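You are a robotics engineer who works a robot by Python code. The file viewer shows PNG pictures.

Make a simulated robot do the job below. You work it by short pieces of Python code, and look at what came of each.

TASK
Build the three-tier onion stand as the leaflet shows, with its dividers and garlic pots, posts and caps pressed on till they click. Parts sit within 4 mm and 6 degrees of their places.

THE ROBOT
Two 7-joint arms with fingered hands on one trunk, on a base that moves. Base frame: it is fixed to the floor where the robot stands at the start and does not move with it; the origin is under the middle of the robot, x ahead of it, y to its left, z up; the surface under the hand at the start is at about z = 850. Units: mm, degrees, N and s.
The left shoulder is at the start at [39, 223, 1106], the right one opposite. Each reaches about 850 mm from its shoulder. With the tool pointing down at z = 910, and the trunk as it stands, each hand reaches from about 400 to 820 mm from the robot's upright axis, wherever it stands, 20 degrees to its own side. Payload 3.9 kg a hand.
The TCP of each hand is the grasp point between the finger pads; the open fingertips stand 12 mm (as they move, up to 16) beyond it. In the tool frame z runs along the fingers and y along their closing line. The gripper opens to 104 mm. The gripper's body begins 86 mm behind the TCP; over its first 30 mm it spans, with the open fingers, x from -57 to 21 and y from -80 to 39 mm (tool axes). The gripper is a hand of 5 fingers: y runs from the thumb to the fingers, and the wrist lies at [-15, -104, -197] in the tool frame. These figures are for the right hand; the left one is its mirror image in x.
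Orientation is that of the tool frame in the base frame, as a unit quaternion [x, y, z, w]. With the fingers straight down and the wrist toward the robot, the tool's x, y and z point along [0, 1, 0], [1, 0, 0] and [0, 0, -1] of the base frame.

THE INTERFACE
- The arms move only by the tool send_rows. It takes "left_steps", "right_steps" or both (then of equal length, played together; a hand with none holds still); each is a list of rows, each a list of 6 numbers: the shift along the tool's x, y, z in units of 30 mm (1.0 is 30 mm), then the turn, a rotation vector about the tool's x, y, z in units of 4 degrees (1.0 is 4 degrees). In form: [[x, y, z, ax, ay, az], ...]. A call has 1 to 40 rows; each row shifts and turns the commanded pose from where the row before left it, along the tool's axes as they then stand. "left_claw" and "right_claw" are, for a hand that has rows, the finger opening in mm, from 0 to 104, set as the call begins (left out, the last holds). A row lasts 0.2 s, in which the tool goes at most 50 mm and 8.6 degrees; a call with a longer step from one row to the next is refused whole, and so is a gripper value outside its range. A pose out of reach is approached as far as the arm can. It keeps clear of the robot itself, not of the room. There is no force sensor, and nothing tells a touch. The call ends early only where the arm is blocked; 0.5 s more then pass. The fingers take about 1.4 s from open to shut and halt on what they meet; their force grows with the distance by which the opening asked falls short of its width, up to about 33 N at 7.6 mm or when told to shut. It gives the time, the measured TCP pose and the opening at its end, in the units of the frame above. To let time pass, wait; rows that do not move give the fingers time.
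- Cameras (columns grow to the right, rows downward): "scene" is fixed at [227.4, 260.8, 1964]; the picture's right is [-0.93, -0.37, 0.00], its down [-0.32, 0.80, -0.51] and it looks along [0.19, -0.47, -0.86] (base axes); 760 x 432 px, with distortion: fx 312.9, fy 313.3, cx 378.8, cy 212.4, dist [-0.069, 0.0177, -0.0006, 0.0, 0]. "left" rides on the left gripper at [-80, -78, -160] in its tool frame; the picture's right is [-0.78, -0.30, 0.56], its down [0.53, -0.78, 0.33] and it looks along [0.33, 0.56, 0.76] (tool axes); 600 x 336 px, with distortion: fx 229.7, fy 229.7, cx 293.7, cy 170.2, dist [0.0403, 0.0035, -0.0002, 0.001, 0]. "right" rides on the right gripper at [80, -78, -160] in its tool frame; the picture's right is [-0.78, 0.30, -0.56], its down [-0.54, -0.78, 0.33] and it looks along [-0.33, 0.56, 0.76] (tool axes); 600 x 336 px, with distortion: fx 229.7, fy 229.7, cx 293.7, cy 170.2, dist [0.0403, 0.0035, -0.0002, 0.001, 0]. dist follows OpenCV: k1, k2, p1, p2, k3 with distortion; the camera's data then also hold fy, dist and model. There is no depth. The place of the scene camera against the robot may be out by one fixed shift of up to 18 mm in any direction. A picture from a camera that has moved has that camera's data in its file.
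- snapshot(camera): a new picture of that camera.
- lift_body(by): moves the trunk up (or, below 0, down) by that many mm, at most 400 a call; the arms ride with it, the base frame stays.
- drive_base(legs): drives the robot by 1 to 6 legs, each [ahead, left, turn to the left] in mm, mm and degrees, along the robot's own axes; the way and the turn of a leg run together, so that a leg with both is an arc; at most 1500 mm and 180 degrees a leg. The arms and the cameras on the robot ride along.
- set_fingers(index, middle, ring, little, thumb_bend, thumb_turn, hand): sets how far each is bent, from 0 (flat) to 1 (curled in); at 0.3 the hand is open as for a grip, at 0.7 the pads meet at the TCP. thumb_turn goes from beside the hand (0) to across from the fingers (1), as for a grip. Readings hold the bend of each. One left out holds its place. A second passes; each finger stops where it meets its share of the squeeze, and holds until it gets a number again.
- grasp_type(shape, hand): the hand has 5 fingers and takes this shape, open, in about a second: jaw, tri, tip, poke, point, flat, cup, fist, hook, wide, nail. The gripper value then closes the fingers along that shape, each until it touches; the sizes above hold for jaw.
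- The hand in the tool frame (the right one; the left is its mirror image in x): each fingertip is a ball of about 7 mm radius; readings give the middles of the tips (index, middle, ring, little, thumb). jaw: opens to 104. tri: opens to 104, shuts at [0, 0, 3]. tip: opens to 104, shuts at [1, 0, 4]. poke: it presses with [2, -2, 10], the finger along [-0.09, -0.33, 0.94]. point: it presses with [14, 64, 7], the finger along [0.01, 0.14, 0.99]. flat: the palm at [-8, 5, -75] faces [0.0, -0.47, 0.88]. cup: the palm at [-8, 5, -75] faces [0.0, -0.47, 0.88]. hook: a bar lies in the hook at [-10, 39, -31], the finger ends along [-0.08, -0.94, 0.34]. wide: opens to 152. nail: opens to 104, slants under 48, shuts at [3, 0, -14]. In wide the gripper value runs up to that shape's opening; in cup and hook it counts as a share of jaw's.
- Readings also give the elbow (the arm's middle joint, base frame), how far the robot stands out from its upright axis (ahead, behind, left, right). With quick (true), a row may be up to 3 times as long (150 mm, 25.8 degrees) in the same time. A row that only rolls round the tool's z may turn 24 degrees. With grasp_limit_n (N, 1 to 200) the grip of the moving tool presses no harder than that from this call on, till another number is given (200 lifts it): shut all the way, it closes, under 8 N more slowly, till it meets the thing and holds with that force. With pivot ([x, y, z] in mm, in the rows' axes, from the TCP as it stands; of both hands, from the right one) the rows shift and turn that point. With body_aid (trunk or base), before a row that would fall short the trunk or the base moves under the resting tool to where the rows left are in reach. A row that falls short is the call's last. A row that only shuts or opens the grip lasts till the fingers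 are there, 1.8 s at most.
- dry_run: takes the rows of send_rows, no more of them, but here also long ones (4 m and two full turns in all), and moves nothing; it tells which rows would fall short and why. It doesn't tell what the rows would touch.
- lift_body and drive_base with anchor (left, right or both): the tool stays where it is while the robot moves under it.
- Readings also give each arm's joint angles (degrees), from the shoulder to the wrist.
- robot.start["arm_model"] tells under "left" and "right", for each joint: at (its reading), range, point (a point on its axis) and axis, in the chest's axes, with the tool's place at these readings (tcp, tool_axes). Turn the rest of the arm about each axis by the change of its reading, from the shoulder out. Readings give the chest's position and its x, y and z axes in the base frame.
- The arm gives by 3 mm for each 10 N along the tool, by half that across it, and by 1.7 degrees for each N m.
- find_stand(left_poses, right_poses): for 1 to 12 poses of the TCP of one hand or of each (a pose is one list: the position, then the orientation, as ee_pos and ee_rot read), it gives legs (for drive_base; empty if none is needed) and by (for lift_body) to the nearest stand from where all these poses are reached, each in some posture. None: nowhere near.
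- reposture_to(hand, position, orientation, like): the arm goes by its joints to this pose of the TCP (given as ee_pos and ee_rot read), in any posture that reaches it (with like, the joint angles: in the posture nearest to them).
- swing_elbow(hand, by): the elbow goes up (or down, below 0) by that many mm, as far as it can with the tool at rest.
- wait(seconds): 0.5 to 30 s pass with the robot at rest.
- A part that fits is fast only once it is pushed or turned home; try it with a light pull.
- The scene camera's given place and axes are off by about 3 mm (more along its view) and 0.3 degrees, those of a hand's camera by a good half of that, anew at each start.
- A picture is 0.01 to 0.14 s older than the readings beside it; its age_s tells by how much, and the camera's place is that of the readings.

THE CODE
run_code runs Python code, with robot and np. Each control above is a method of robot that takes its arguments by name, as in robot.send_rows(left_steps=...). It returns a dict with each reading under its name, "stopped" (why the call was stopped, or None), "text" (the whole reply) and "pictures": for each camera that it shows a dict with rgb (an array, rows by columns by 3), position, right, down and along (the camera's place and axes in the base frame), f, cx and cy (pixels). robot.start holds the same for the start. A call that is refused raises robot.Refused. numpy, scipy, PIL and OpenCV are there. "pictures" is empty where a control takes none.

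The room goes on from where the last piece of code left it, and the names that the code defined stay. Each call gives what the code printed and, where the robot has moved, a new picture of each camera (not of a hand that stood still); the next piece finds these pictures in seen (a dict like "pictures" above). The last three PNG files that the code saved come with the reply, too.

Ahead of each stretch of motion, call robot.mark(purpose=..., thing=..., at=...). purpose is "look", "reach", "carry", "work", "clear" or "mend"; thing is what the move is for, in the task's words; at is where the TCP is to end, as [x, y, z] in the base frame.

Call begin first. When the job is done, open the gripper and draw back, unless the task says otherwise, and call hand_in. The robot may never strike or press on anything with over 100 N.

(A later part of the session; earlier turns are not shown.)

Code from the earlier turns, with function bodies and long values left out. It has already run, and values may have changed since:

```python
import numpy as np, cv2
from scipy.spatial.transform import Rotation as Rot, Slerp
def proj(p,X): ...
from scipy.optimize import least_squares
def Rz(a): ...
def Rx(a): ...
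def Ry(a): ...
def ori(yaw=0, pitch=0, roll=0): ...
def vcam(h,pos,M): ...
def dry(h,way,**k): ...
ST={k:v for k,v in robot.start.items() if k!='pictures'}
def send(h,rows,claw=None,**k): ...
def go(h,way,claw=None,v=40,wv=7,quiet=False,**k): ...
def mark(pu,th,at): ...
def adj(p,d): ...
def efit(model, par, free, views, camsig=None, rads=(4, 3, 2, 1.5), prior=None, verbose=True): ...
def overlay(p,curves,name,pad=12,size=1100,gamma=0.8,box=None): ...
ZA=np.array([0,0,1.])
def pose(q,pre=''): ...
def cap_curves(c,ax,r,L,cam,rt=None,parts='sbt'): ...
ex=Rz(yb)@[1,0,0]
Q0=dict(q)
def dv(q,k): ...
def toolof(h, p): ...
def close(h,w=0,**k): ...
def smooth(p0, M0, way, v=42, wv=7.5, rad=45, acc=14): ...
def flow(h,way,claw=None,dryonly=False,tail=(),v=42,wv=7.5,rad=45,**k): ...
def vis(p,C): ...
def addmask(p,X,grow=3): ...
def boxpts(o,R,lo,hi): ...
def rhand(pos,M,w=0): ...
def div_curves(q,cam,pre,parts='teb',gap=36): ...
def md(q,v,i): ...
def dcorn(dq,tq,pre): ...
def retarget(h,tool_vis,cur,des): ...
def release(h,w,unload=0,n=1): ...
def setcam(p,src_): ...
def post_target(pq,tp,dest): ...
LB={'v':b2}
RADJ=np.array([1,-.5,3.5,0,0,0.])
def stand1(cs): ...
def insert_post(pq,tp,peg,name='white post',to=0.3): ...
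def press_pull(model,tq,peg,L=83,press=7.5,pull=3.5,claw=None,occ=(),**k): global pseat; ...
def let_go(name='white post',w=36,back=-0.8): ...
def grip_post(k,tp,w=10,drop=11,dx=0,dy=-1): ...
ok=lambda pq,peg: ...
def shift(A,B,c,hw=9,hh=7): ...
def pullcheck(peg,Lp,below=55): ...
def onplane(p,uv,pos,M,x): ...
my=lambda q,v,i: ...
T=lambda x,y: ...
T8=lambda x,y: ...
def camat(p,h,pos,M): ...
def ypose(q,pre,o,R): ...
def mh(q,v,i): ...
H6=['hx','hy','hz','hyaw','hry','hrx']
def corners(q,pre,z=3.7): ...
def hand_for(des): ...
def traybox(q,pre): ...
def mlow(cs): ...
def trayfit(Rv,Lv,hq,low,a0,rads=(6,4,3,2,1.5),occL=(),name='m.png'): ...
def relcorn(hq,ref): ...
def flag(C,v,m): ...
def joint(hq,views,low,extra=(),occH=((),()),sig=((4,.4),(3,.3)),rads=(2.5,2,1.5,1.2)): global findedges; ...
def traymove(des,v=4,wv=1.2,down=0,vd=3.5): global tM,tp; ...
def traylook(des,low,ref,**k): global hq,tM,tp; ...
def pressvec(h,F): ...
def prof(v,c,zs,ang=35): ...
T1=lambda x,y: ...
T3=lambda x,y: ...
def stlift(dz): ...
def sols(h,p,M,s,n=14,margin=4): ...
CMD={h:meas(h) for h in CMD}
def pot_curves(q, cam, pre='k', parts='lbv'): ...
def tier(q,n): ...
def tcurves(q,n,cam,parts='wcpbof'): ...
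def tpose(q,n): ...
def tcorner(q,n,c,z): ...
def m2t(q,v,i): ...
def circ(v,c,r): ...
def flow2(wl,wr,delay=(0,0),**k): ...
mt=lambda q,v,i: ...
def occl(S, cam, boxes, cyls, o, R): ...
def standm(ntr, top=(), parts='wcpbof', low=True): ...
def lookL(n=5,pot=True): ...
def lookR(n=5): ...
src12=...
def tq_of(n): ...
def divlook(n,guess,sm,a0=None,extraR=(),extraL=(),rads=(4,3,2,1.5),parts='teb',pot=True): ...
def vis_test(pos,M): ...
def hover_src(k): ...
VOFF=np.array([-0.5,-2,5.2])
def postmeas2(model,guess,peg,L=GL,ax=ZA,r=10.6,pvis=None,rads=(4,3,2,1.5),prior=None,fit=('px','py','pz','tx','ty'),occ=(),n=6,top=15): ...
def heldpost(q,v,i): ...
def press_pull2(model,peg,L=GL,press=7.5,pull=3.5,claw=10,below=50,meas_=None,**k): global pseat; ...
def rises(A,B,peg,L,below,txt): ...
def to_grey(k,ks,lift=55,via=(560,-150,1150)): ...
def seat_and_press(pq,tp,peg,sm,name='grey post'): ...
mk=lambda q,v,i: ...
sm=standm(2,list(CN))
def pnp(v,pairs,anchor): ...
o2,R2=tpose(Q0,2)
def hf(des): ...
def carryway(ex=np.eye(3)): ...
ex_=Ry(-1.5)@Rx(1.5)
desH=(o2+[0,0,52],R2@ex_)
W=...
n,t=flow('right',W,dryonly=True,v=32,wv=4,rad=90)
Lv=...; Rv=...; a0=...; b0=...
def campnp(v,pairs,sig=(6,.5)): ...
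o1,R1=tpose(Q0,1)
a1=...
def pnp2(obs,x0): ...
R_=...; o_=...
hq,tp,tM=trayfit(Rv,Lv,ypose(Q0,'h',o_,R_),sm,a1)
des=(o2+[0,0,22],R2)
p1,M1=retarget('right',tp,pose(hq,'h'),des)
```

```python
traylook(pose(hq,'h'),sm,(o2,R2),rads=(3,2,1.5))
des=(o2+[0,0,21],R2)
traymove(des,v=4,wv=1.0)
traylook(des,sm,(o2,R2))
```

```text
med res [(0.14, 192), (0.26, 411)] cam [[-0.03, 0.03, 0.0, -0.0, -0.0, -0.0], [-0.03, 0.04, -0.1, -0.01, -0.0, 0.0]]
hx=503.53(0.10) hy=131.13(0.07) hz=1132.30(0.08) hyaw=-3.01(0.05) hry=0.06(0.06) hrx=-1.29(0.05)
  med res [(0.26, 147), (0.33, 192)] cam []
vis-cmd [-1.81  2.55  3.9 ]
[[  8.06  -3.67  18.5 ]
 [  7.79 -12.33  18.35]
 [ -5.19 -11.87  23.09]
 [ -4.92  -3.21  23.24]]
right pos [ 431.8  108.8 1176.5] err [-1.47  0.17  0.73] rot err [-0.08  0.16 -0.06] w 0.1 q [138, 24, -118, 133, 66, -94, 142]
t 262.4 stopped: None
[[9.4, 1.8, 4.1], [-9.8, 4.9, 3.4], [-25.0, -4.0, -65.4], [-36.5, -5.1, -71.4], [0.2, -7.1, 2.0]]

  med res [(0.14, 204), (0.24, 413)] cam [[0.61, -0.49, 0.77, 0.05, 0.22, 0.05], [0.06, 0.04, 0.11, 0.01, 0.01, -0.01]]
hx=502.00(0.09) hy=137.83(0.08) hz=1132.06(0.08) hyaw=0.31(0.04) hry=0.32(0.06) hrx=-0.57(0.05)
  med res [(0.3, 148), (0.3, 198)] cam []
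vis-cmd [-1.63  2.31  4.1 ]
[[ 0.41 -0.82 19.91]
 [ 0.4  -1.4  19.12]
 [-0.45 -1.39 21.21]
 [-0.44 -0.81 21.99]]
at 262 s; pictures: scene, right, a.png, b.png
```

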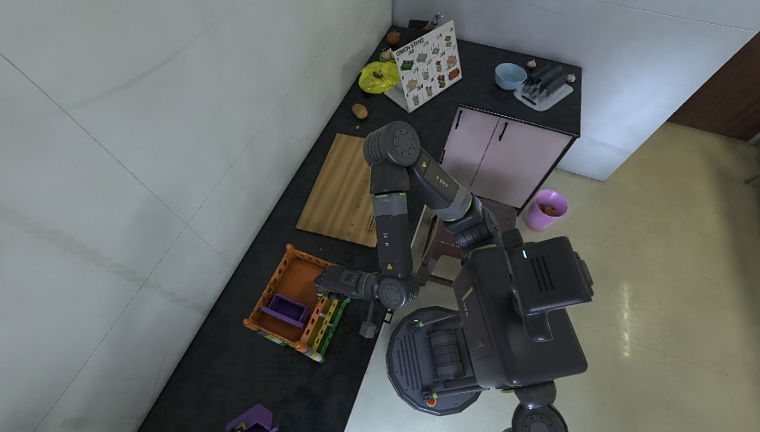

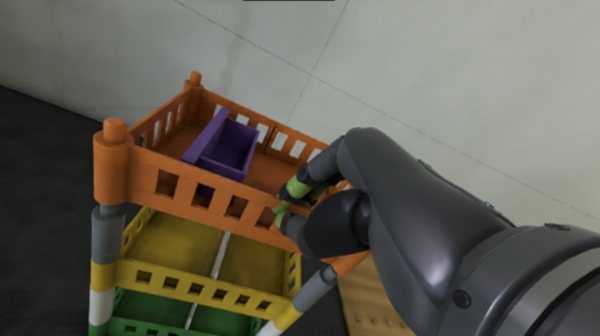

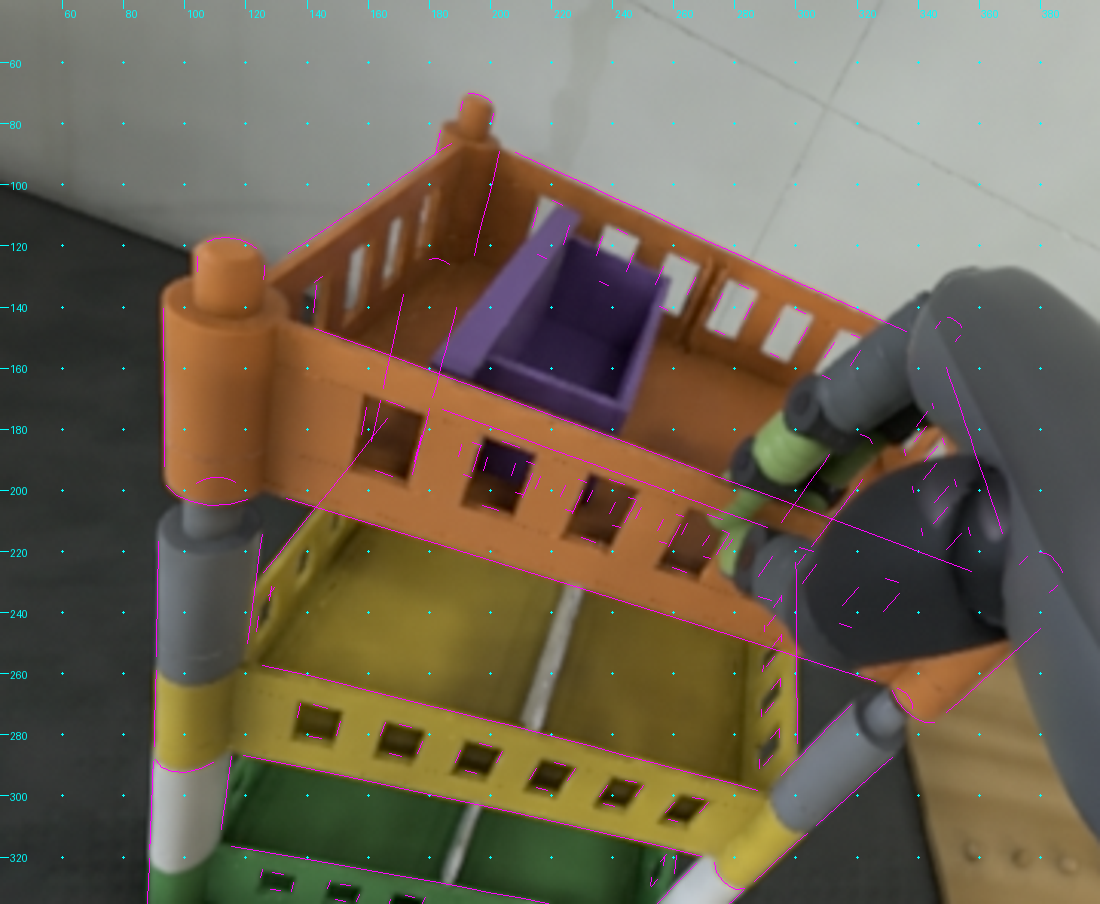

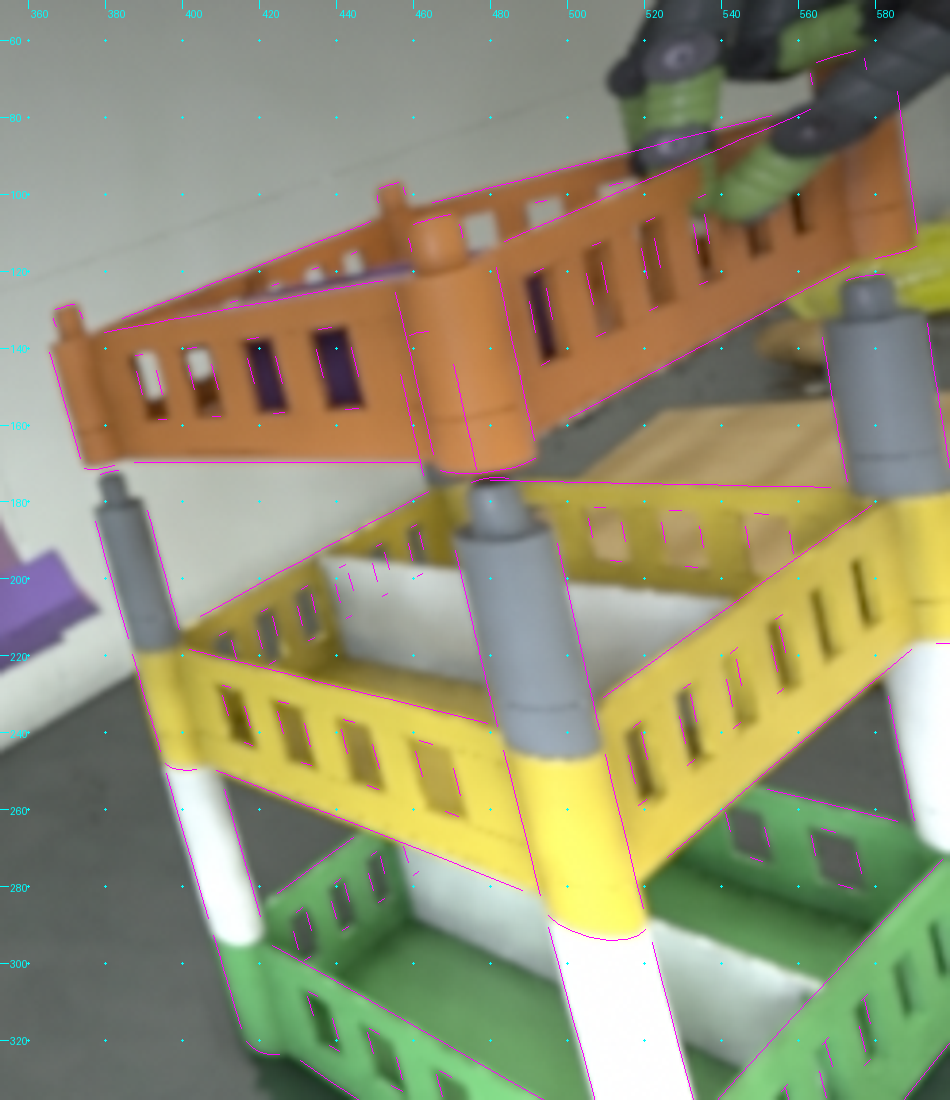

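```python
des=(o2+[0,0,17],R2)
mark('work','orange tray',retarget('right',tp,pose(hq,'h'),(o2,R2))[0])
traymove(des,v=3,wv=0.8,down=16,vd=3.2)
traylook((o2+[0,0,1],R2),sm,(o2,R2))
```

```text
right pos [ 429.7  108.8 1155.8] err [-3.45 -0.21  0.25] rot err [-0.02  0.11 -0.19] w 0.1 q [135, 23, -120, 134, 63, -94, 146]
t 264.5 stopped: None
[[9.4, 1.8, 4.1], [-9.8, 4.9, 3.4], [-25.0, -4.0, -65.4], [-36.5, -5.1, -71.4], [0.2, -7.1, 2.0]]

  med res [(0.15, 209), (0.24, 381)] cam [[-0.03, 0.12, 0.24, 0.13, 0.0, -0.15], [0.21, -0.22, 0.03, 0.02, 0.0, -0.0]]
hx=501.63(0.09) hy=139.23(0.07) hz=1112.06(0.08) hyaw=0.73(0.04) hry=0.30(0.06) hrx=-0.28(0.05)
  med res [(0.28, 145), (0.32, 206)] cam []
vis-cmd [-1.79  2.36  4.22]
[[-0.73  0.04  0.41]
 [-0.73  0.51 -0.32]
 [-0.03  0.52  0.71]
 [-0.02  0.05  1.44]]
at 265 s; pictures: scene, right, a.png, b.png
```

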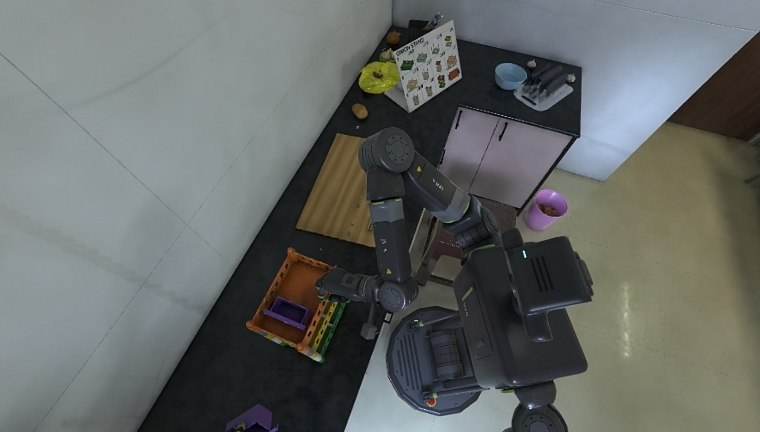

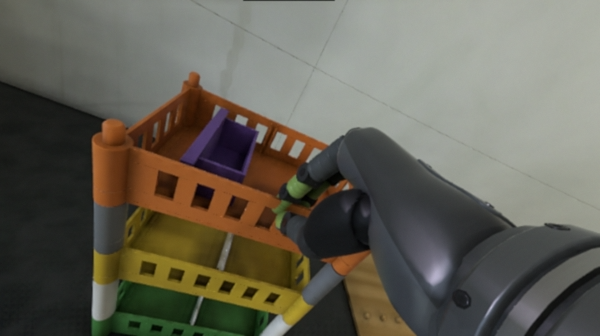

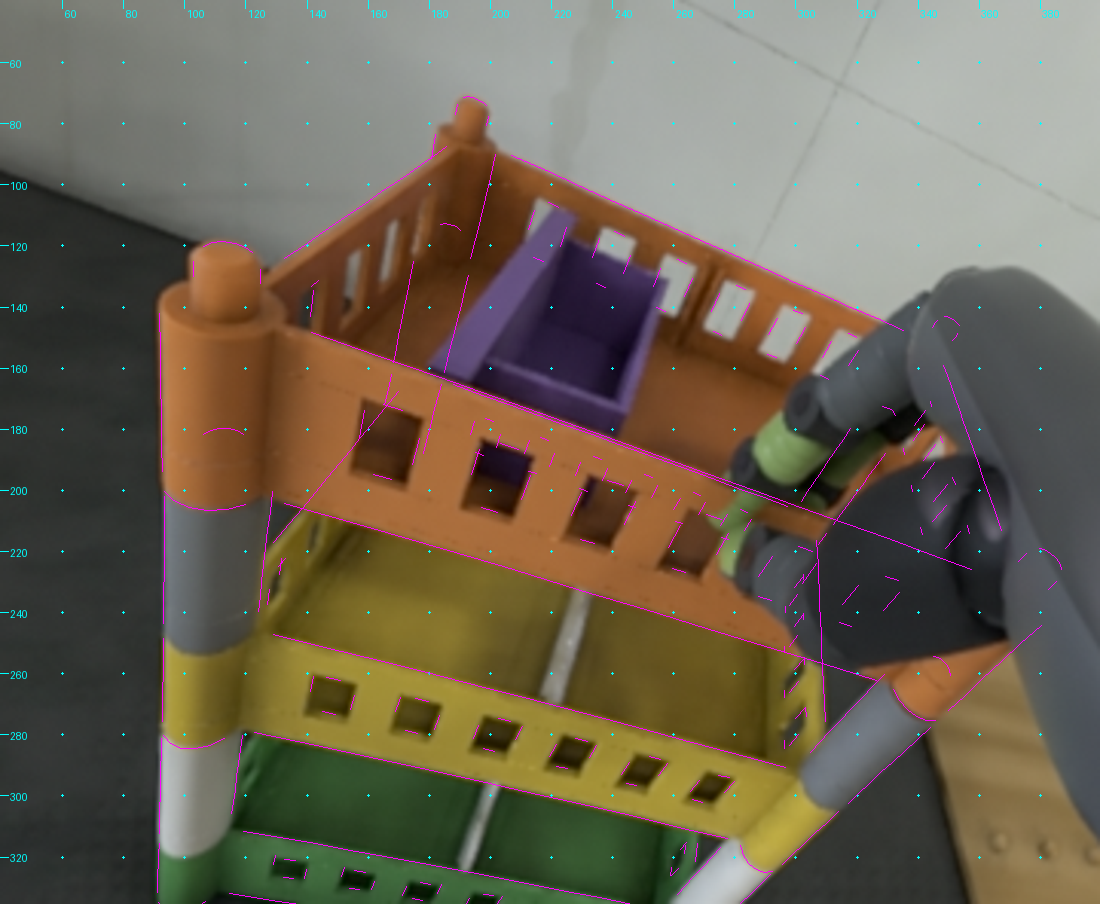

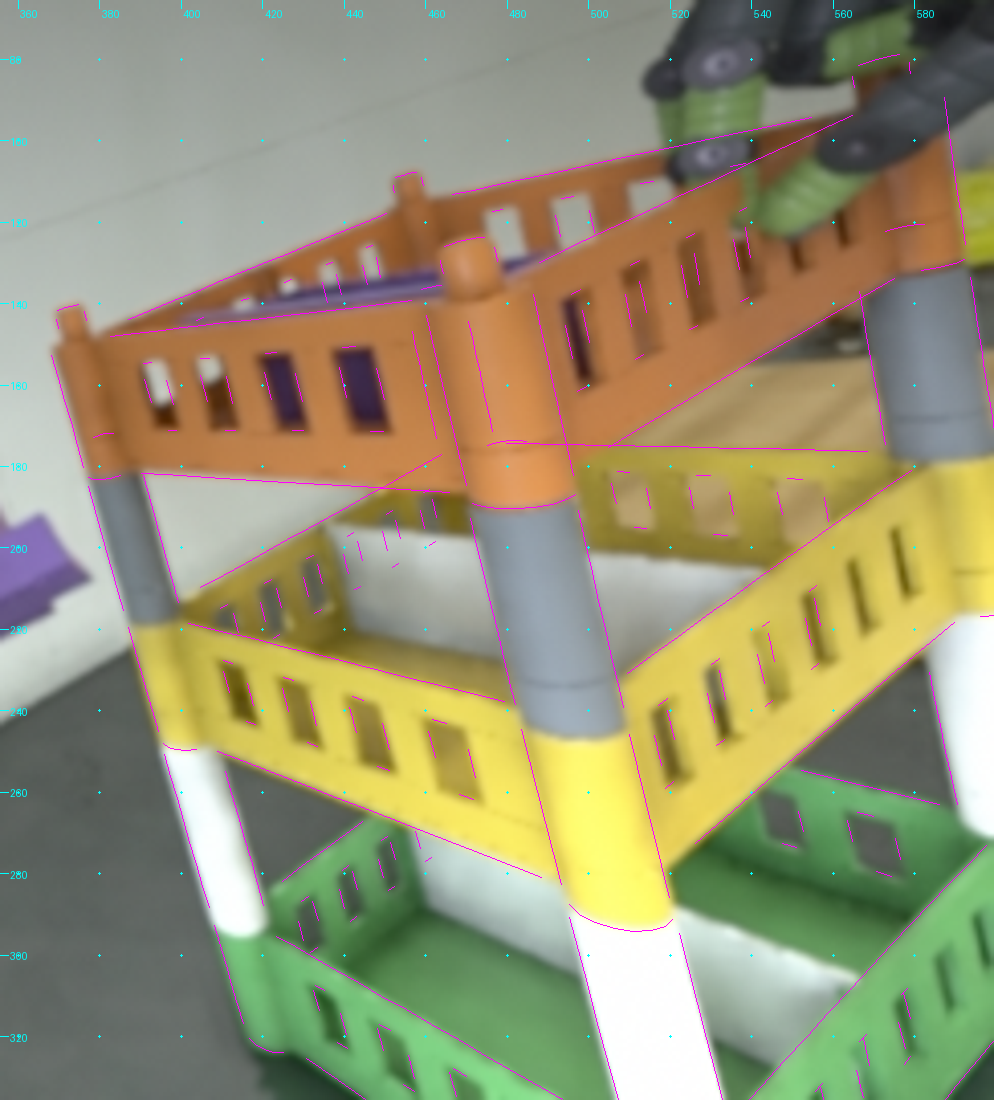

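```python
ho,hR=pose(hq,'h'); v=LB['r']
mk=lambda q,v,i: pot_curves(q,v['position'],'k','lb')
def mkl(q,v,i):
    return mk(ypose(q,'k',ho+hR@[q['ux'],q['uy'],7.5],hR@Rz(q['ua'])),v,i)
kq,_=efit(mkl,dict(Q0,ux=0,uy=16.5,ua=0),['ux','uy','ua'],[v],rads=(4,3,2,1.5))
overlay(v,vis(v,mkl(kq,v,0)),'a.png',box=(165,90,285,195),size=1000)
```

```text
ux=0.57(0.30) uy=16.14(0.10) ua=-0.08(0.19)
  med res [(0.27, 58)] cam []
at 265 s; pictures: a.png
```

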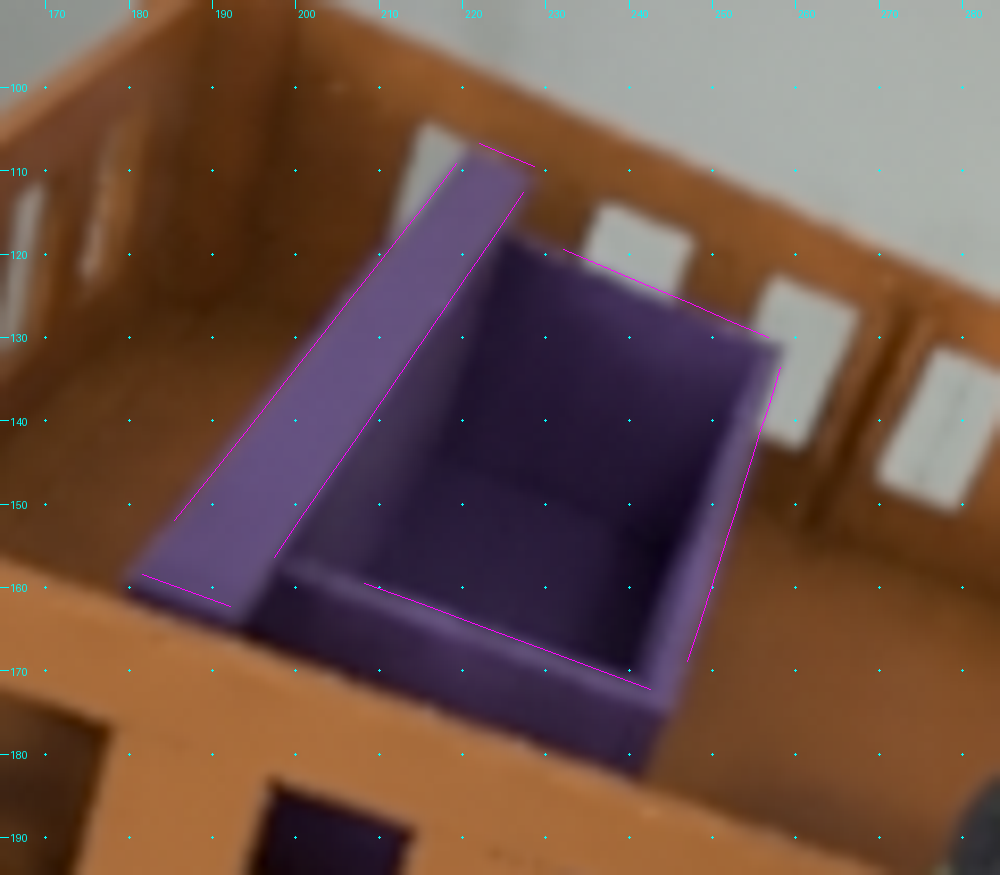

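```python
v1=np.array([Q0['v1x'],Q0['v1y'],906.])+1.8*ex; print(ex,v1)
hovD=v1+[1,1,30-4]
p,M=CMD['right']
way=[(p+[0,0,62],None),(np.array([545,-90,1205.]),ori(10,15)),(hovD+[20,30,70],ori(7.41)),(hovD,ori(7.41))]
n,t=flow('right',way,dryonly=True); print(n,t[:200])
if t.startswith('every'):
    mark('clear','orange tray',p+[0,0,60])
    release('right',26,-1.0,n=3)
    if ST['right_grip_width']<15: send('right',[[0.]*6]*2); print(ST['right_grip_width'])
    mark('reach','divider',hovD)
    flow('right',way,rad=35)
    Ra=lookR(6)
    def msd(q,v,i):
        cam=v['position']; C=div_curves(dv(q,1),cam,'')
        for k in range(4): C+=cap_curves([q[f'c{k}x'],q[f'c{k}y'],q['bz']],ZA,10,23.5,cam)
        return C
    va=adj(Ra,np.array([-1.5,-1,3.8,0,0,0]))
    overlay(va,vis(va,msd(Q0,va,0)),'a.png',box=(130,120,430,336),size=1100)
    La=lookL(6); sm=standm(3)
    _,(b2,)=efit(sm,Q0,[],[setcam(La,LB['v'])],[(4,.4)],rads=(5,4,3,2,1.5)); LB['v']=b2
    overlay(b2,vis(b2,sm(Q0,b2,1)),'b.png',box=(350,60,600,336),size=1000)
```

```text
[0.99 0.13 0.  ] [ 492.87 -448.37  906.  ]
20 every row is in reach
right fingertips at the last pose, as now bent (base frame): [[495.0, -439.0, 929.0], [499.0, -456.0, 930.0], [492.0, -473.0, 998.0], [493.0, -485.0, 1004.0], [486.0, -449.0, 931
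right pos [ 431.7  109.2 1154.6] err [-1.45  0.19  0.05] rot err [-0.21  0.1  -0.07] w 25.4 q [135, 22, -120, 134, 63, -94, 146]
t 265.8 stopped: None
right pos [ 491.6 -446.9  933.5] err [-2.27  0.47  1.5 ] rot err [ 0.17 -0.15  0.13] w 26.1 q [131, 138, -115, 107, 66, -66, -5]
t 271.0 stopped: None

  med res [(0.27, 657)] cam [[-0.86, -2.44, 0.97, 0.08, -0.04, 0.04]]
at 271 s; pictures: scene, right, a.png, b.png
```

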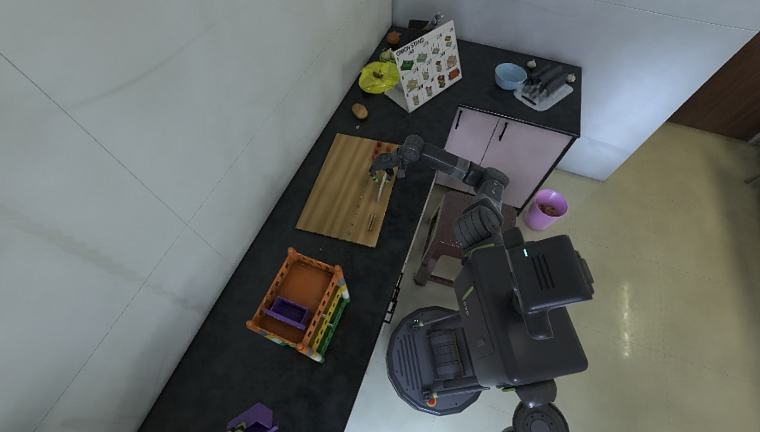

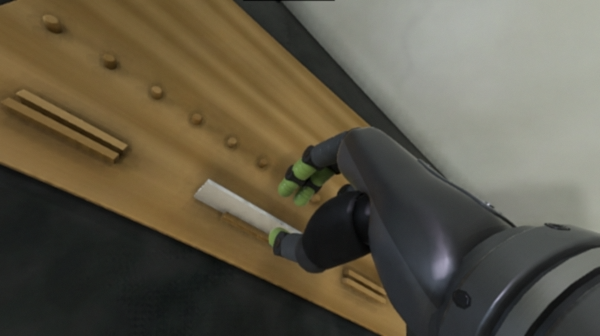

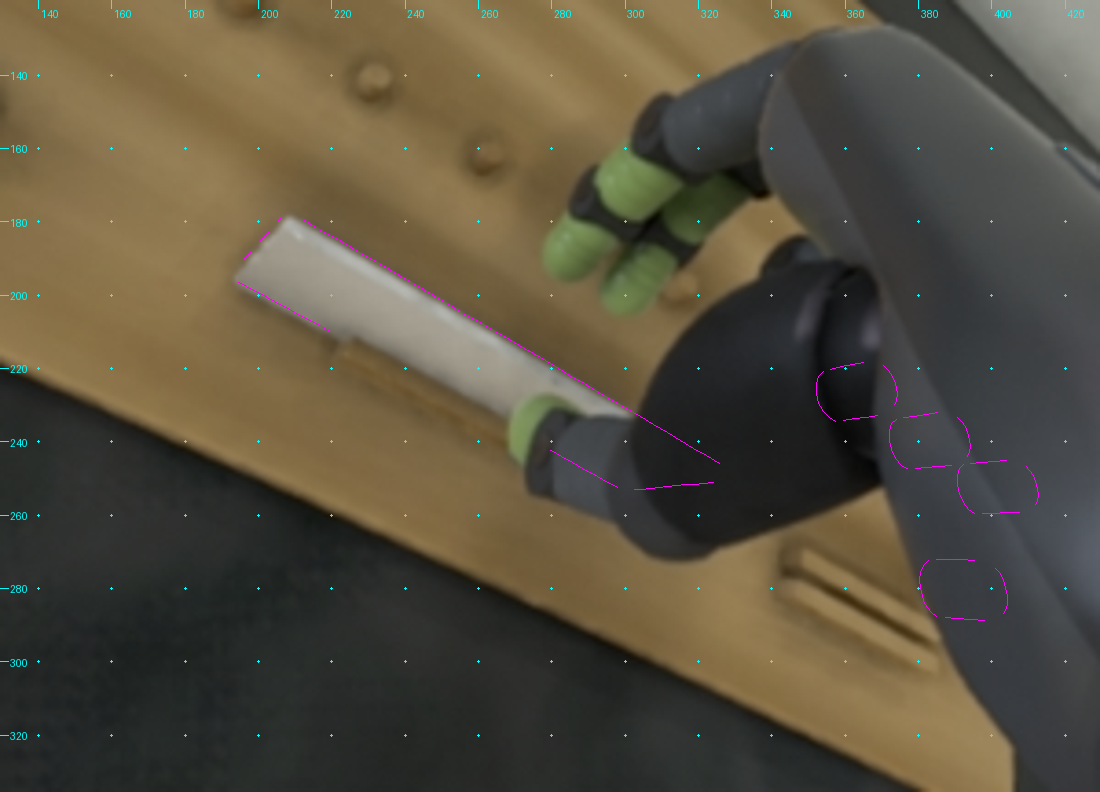

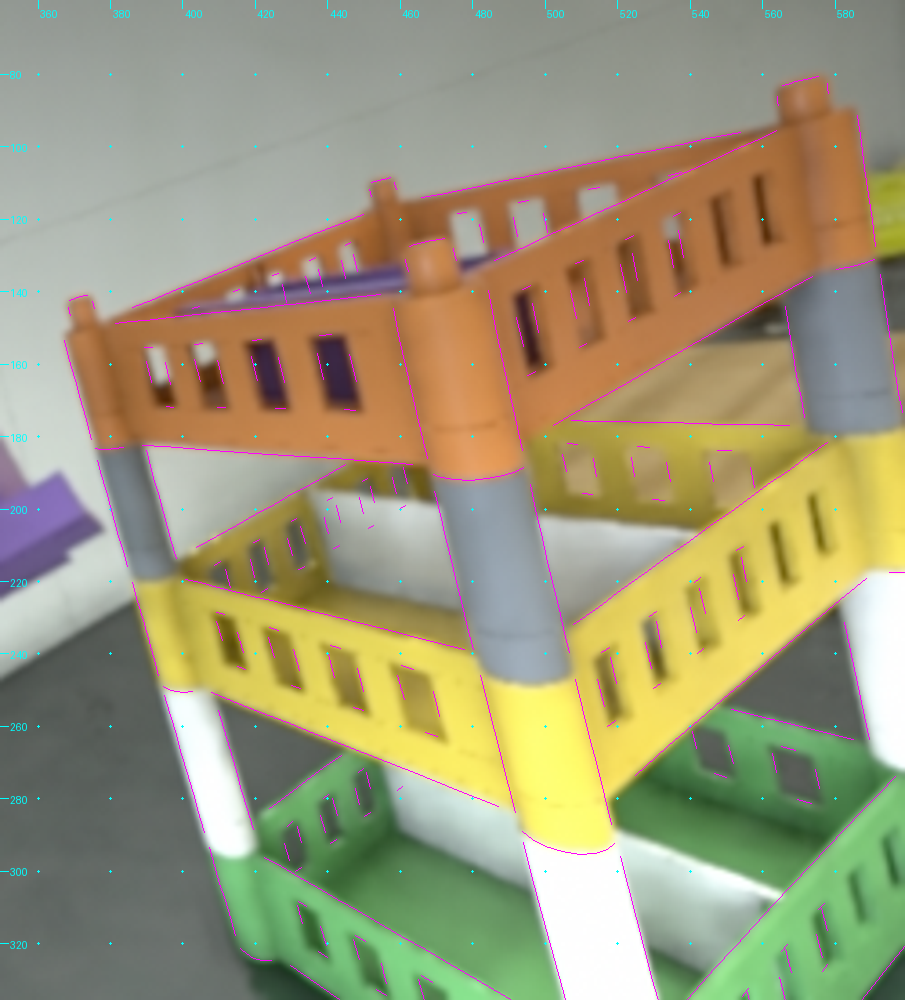

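```python
_,(va,)=efit(lambda q,v,i:div_curves(dv(q,1),v['position'],''),Q0,[],[va],[(1.2,.15)],rads=(2.5,2,1.5))
tp,tM=toolof('right',va); off=tp-CMD['right'][0]; print(off)
g=v1-off
o2,R2=tpose(Q0,2)
hovS=o2+R2@[0,0,58+20+43.7]-np.array([-1.3,0,4.8])
Mh=ori(88.5,4)
way=[(g+[0,0,60],None),(np.array([540,-230,1160.]),ori(40,2)),(np.array([520,-20,1252.]),ori(75,4)),(hovS+[0,0,20],Mh),(hovS,Mh)]
print(dry('right',[(g,None)]+way+[(hovS-[0,0,72],Mh)])[:80])
mark('reach','divider',g)
go('right',[(g+[0,0,6],None,14),(g,None)],quiet=True)
close('right',0)
n,t=flow('right',way,dryonly=True,rad=50); print(n,t[:80])
if t.startswith('every') and ST['right_grip_width']<4:
    mark('carry','divider',hovS)
    flow('right',way,rad=50); print(ST['right_fingertips'])
    tp=CMD['right'][0]+[-1.3,0,4.8]; tM=CMD['right'][1]
    Ra=lookR(5); La=lookL(5); a0=adj(Ra,RADJ); b0=setcam(La,LB['v'])
    gq=ypose(dict(Q0,dl=135.8,dh=49.7,dt=3),'d_',tp-[0,0,43.7],R2@Rz(90))
    overlay(a0,vis(a0,md(gq,a0,0)+sm(Q0,a0,0)),'a.png',box=(70,90,350,336),size=1000)
    overlay(b0,vis(b0,md(gq,b0,1)+sm(Q0,b0,1)),'b.png',box=(360,20,600,200),size=1100)
```

```text
med res [(0.07, 41)] cam [[0.53, 0.76, 0.19, 0.05, -0.03, -0.01]]
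[-2.48 -0.94  3.48]
every row is in reach
right fingertips at the last pose, as now bent (base frame
right pos [ 494.9 -447.3  902.9] err [-0.45  0.13  0.38] rot err [0.16 0.01 0.13] w 0.0 q [127, 136, -120, 105, 67, -57, -4]
t 273.7 stopped: None
[[7.5, 6.8, 3.8], [-11.7, 5.7, 4.3], [-25.4, -7.1, -58.0], [-36.6, -8.2, -63.4], [-1.1, -6.2, 2.5]]
21 every row is in reach
right fingertips at the last pose, as now bent (base frame
right pos [ 501.2  139.7 1229.4] err [-2.13  0.73  1.  ] rot err [-0.1  -0.18  0.23] w 0.0 q [118, 44, -97, 89, 119, -63, -14]
t 279.2 stopped: None
[[7.1, 6.9, 3.4], [-7.7, 6.0, 4.4], [-24.2, -4.0, -65.5], [-37.3, -4.9, -71.8], [0.3, -5.3, 3.0]]
at 279 s; pictures: scene, right, a.png, b.png
```

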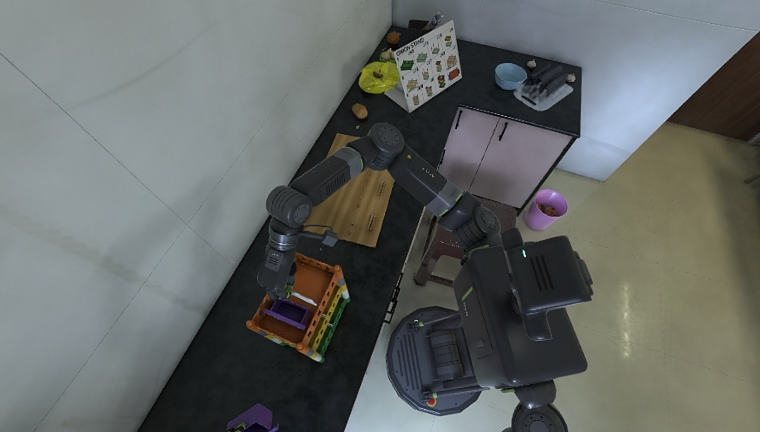

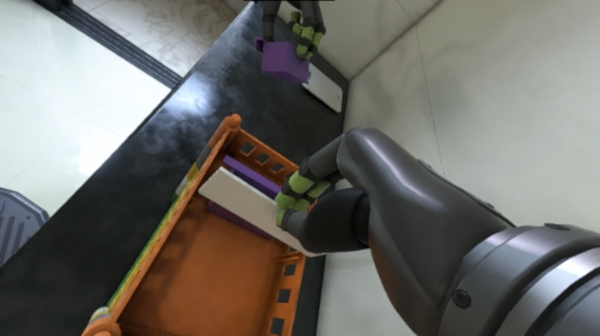

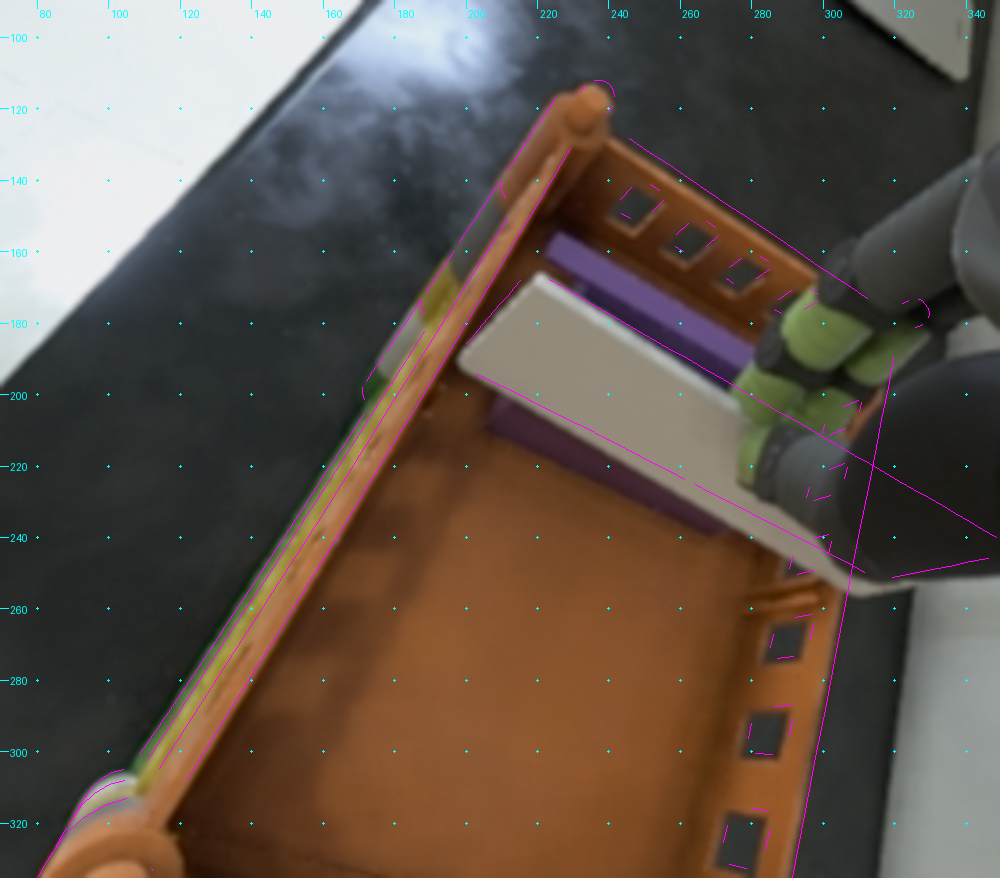

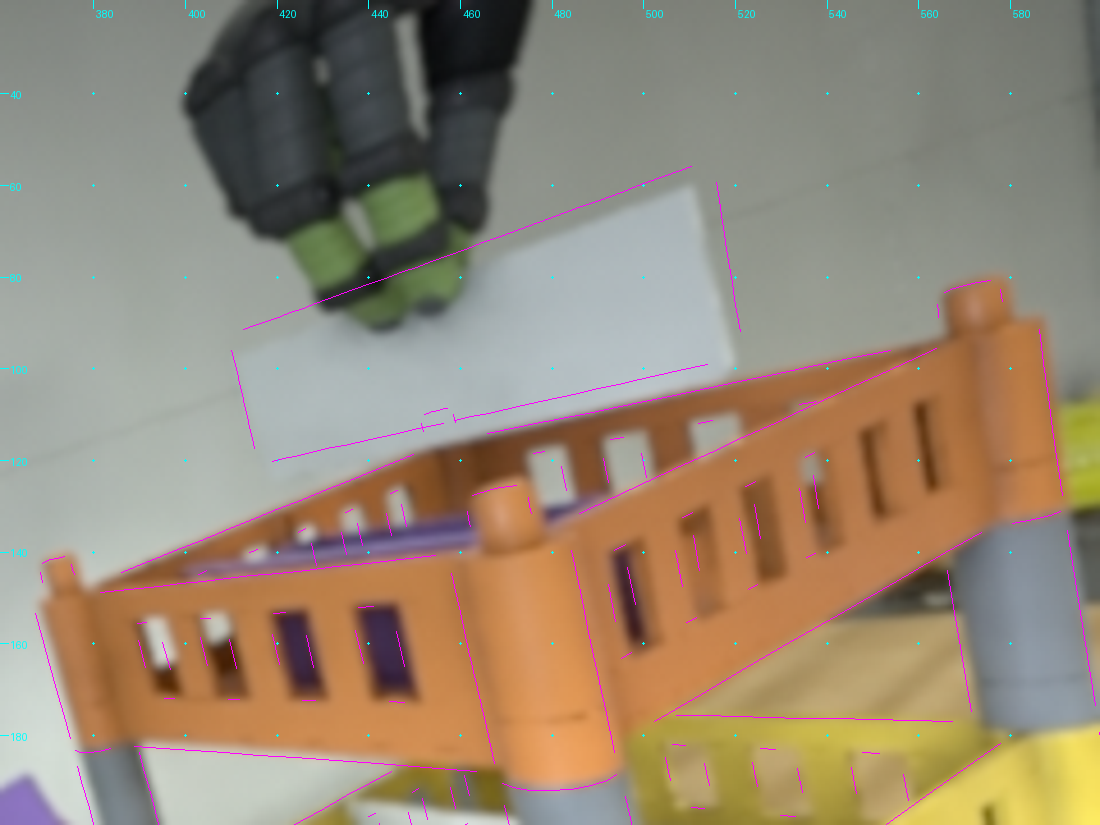

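```python
d,tp,tM=divlook(2,(tp+[0,-2,-49],R2@Rz(87)@Ry(1)),sm,rads=(6,5,4,3,2,1.5))
o_,R_=pose(d,'d_'); print('tips in divider',(tp+np.array(ST['right_fingertips'])@tM.T-o_)@R_)
```

```text
med res [(0.18, 208), (0.29, 618)] cam [[-1.72, 3.32, 2.17, -0.16, -0.22, -0.4], [0.78, 1.75, -0.86, -0.07, 0.02, -0.02]]
d_x=502.46(0.15) d_y=140.53(0.15) d_z=1182.03(0.20) d_yaw=87.43(0.19) d_rx=1.55(0.27) d_ry=3.17(0.25)
  med res [(0.05, 41), (0.08, 40)] cam []
vis-cmd [-0.9   1.76  5.17]
[[-67.32   5.33  72.36]
 [ 68.22  -2.23  68.69]
 [-65.83   8.   121.97]
 [ 69.71   0.43 118.3 ]]
tips in divider [[  4.53   8.53  48.66]
 [  3.94  -6.31  48.07]
 [-14.16 -20.68 116.8 ]
 [-15.65 -33.58 123.39]
 [ -7.54   1.55  47.83]]
at 279 s; pictures: a.png, b.png
```

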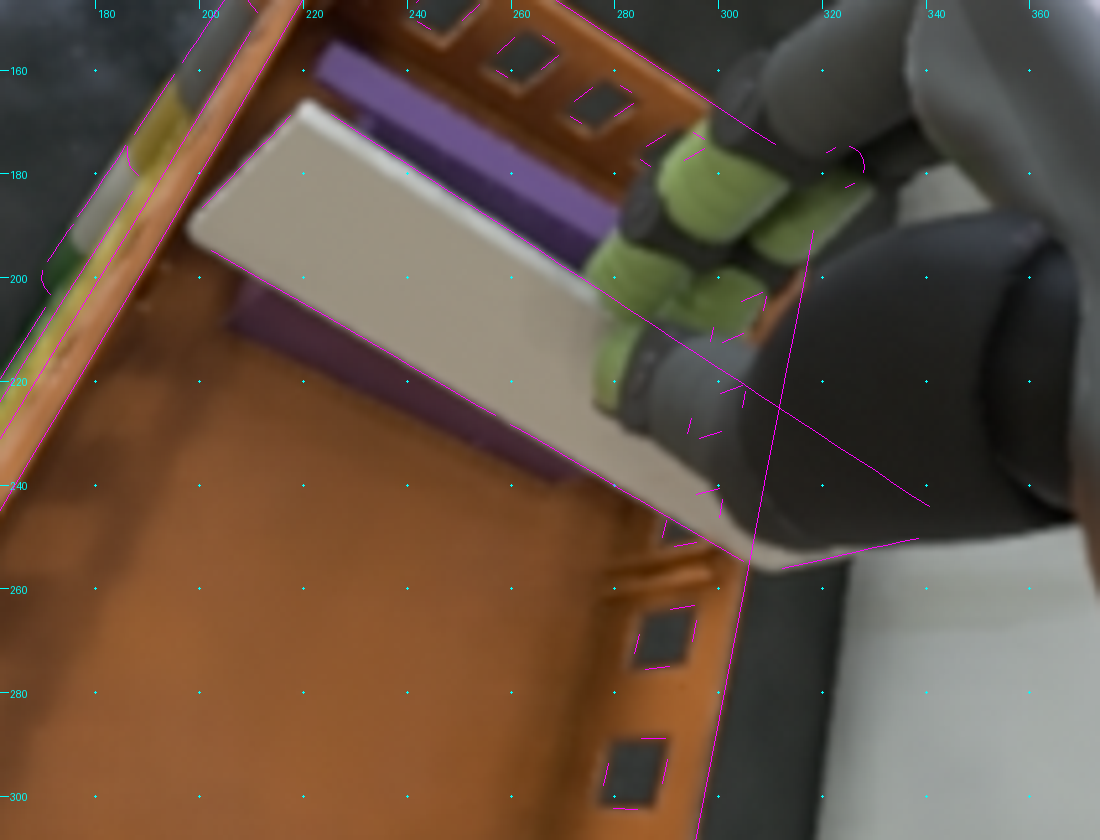

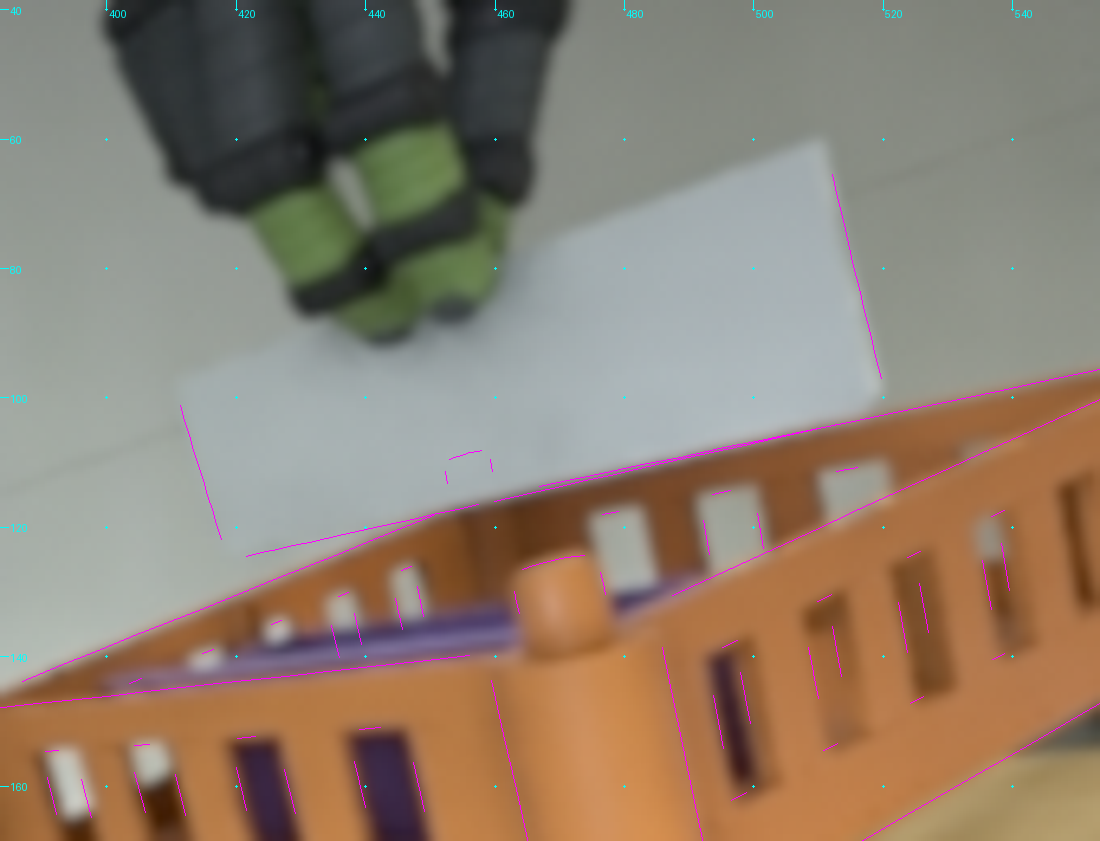

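```python
src12=src12.replace("bad=(t>0)&","bad=(X[:,2]<TZ[n]+58.5)&"); open('lib12.py','w').write(src12); exec(src12)
d,tp,tM=divlook(2,pose(d,'d_'),sm,a0=LB['r'],rads=(3,2,1.5))
o_,R_=pose(d,'d_'); print('tips in divider',(tp+np.array(ST['right_fingertips'])@tM.T-o_)@R_)
```

```text
med res [(0.17, 209), (0.29, 611)] cam [[-0.05, 0.18, 0.07, -0.04, -0.01, -0.01], [0.03, 0.06, -0.02, -0.01, 0.0, -0.01]]
d_x=502.45(0.14) d_y=140.50(0.14) d_z=1182.18(0.18) d_yaw=87.42(0.19) d_rx=1.54(0.23) d_ry=3.16(0.24)
  med res [(0.05, 41), (0.13, 49)] cam []
vis-cmd [-0.92  1.83  5.19]
[[-67.33   5.32  72.51]
 [ 68.2   -2.28  68.86]
 [-65.85   7.98 122.12]
 [ 69.69   0.38 118.46]]
tips in divider [[  4.63   8.54  48.53]
 [  4.04  -6.3   47.94]
 [-14.01 -20.67 116.68]
 [-15.49 -33.57 123.28]
 [ -7.44   1.55  47.71]]
at 279 s; pictures: a.png, b.png
```

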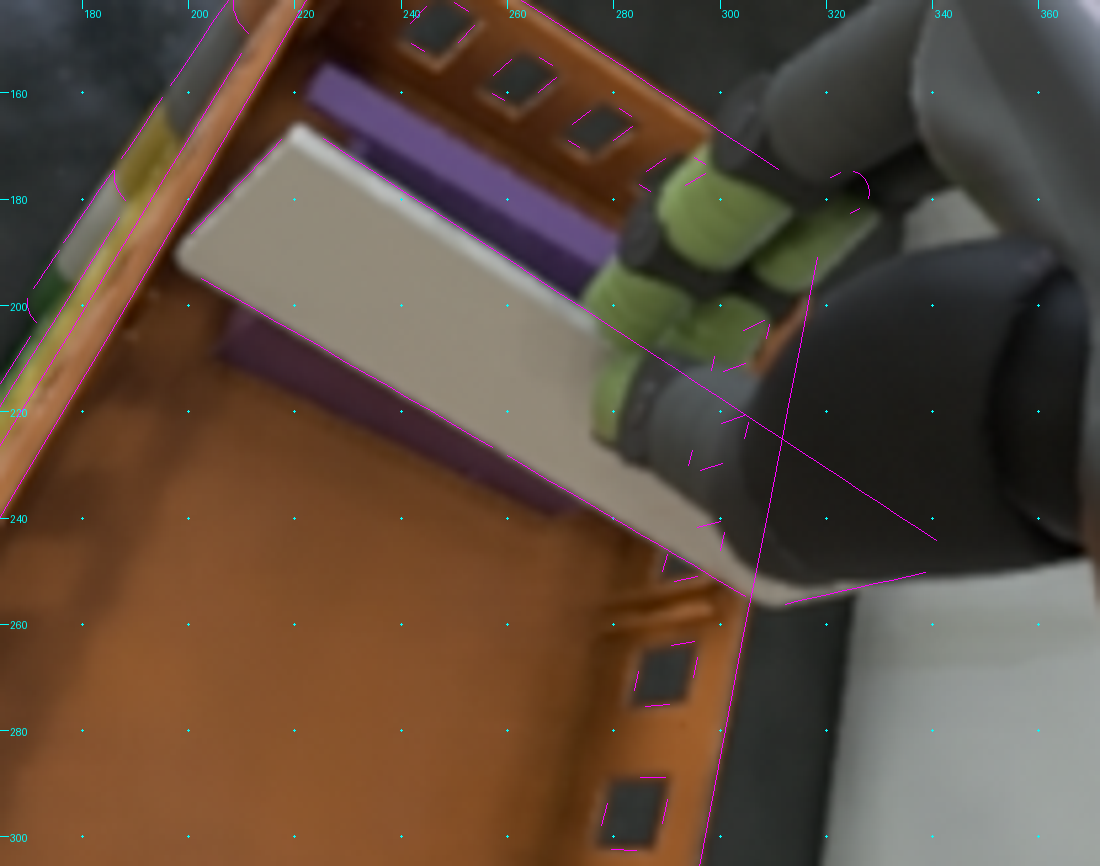

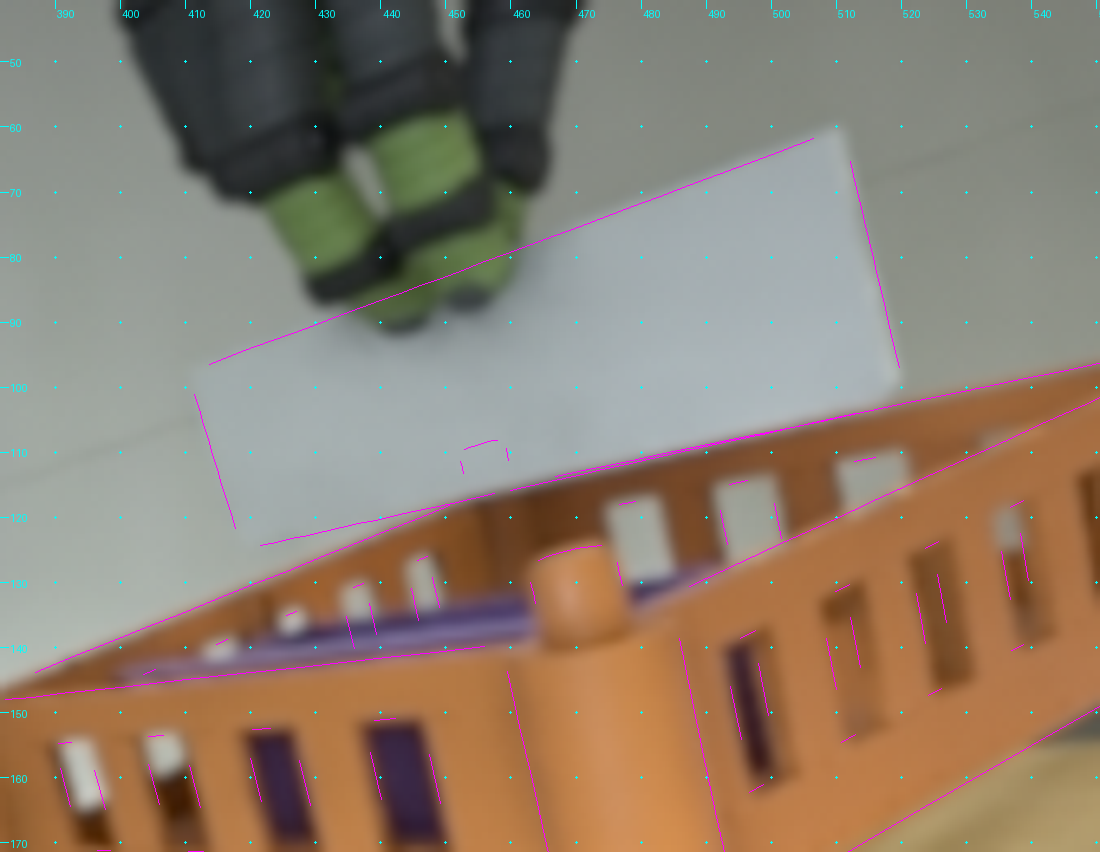

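```python
def toptray(B,extraL=()):
    a,b=LB['r'],LB['v']; tp_,tM_=toolof('right',a)
    a=addmask(a,B,3); b=addmask(b,B,3)
    for X in rhand(tp_,tM_,8): b=addmask(b,X)
    h,_=efit(mh,ypose(Q0,'h',o2,R2),H6,[a,b],rads=(2.5,2,1.5)); return h
des=(o2+R2@[0,0,60.5],R2@Rz(90))
p1,M1=retarget('right',tp,pose(d,'d_'),des); p0,M0=CMD['right']
mark('carry','divider',p1)
go('right',[(a,b,50) for a,b in smooth(p0,M0,[(p1,M1)],v=5,wv=1.8,acc=2.5)],wv=8.5); print(ST['right_fingertips'])
tp=tp+p1-p0; tM=M1@M0.T@tM
d,tp,tM=divlook(2,des,sm,a0=vcam('right',tp,tM))
ht=toptray(boxpts(*pose(d,'d_'),(-5,-71,-3),(5,71,52))); print(dcorn(d,ht,'h'))
o_,R_=pose(d,'d_'); print('tips in divider',((tp+np.array(ST['right_fingertips'])@tM.T-o_)@R_)[[0,1,4]])
```

```text
right pos [ 499.1  134.2 1218.8] err [-2.43 -0.4   0.67] rot err [-0.16  0.13 -0.11] w 0.0 q [116, 47, -95, 92, 119, -60, -18]
t 280.5 stopped: None
[[12.2, 5.2, 2.4], [-9.7, 6.6, 4.2], [-24.2, -4.0, -65.5], [-37.3, -4.9, -71.8], [-2.1, -5.7, 3.0]]

  med res [(0.21, 226), (0.28, 593)] cam [[-0.11, -0.65, 0.07, -0.07, 0.28, -0.1], [-0.01, 0.14, -0.04, -0.01, 0.02, 0.02]]
d_x=502.29(0.16) d_y=137.93(0.16) d_z=1171.31(0.14) d_yaw=97.97(0.24) d_rx=0.44(0.18) d_ry=-0.54(0.26)
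  med res [(0.19, 38), (0.26, 58)] cam []
vis-cmd [-1.58  0.85  4.74]
[[-67.07  -9.83  60.33]
 [ 67.58   7.73  59.29]
 [-66.64 -10.25 110.02]
 [ 68.02   7.31 108.98]]
hx=502.08(0.08) hy=138.80(0.10) hz=1111.52(0.09) hyaw=0.54(0.04) hry=0.03(0.07) hrx=-0.07(0.05)
  med res [(0.26, 116), (0.29, 192)] cam []
[[-67.16  -9.74  60.25]
 [ 67.49   7.83  59.31]
 [-66.76 -10.22 109.95]
 [ 67.9    7.35 109.01]]
tips in divider [[ 5.18 14.44 49.27]
 [ 4.16 -7.54 48.48]
 [-7.21  1.46 48.04]]
at 281 s; pictures: scene, right, a.png, b.png
```

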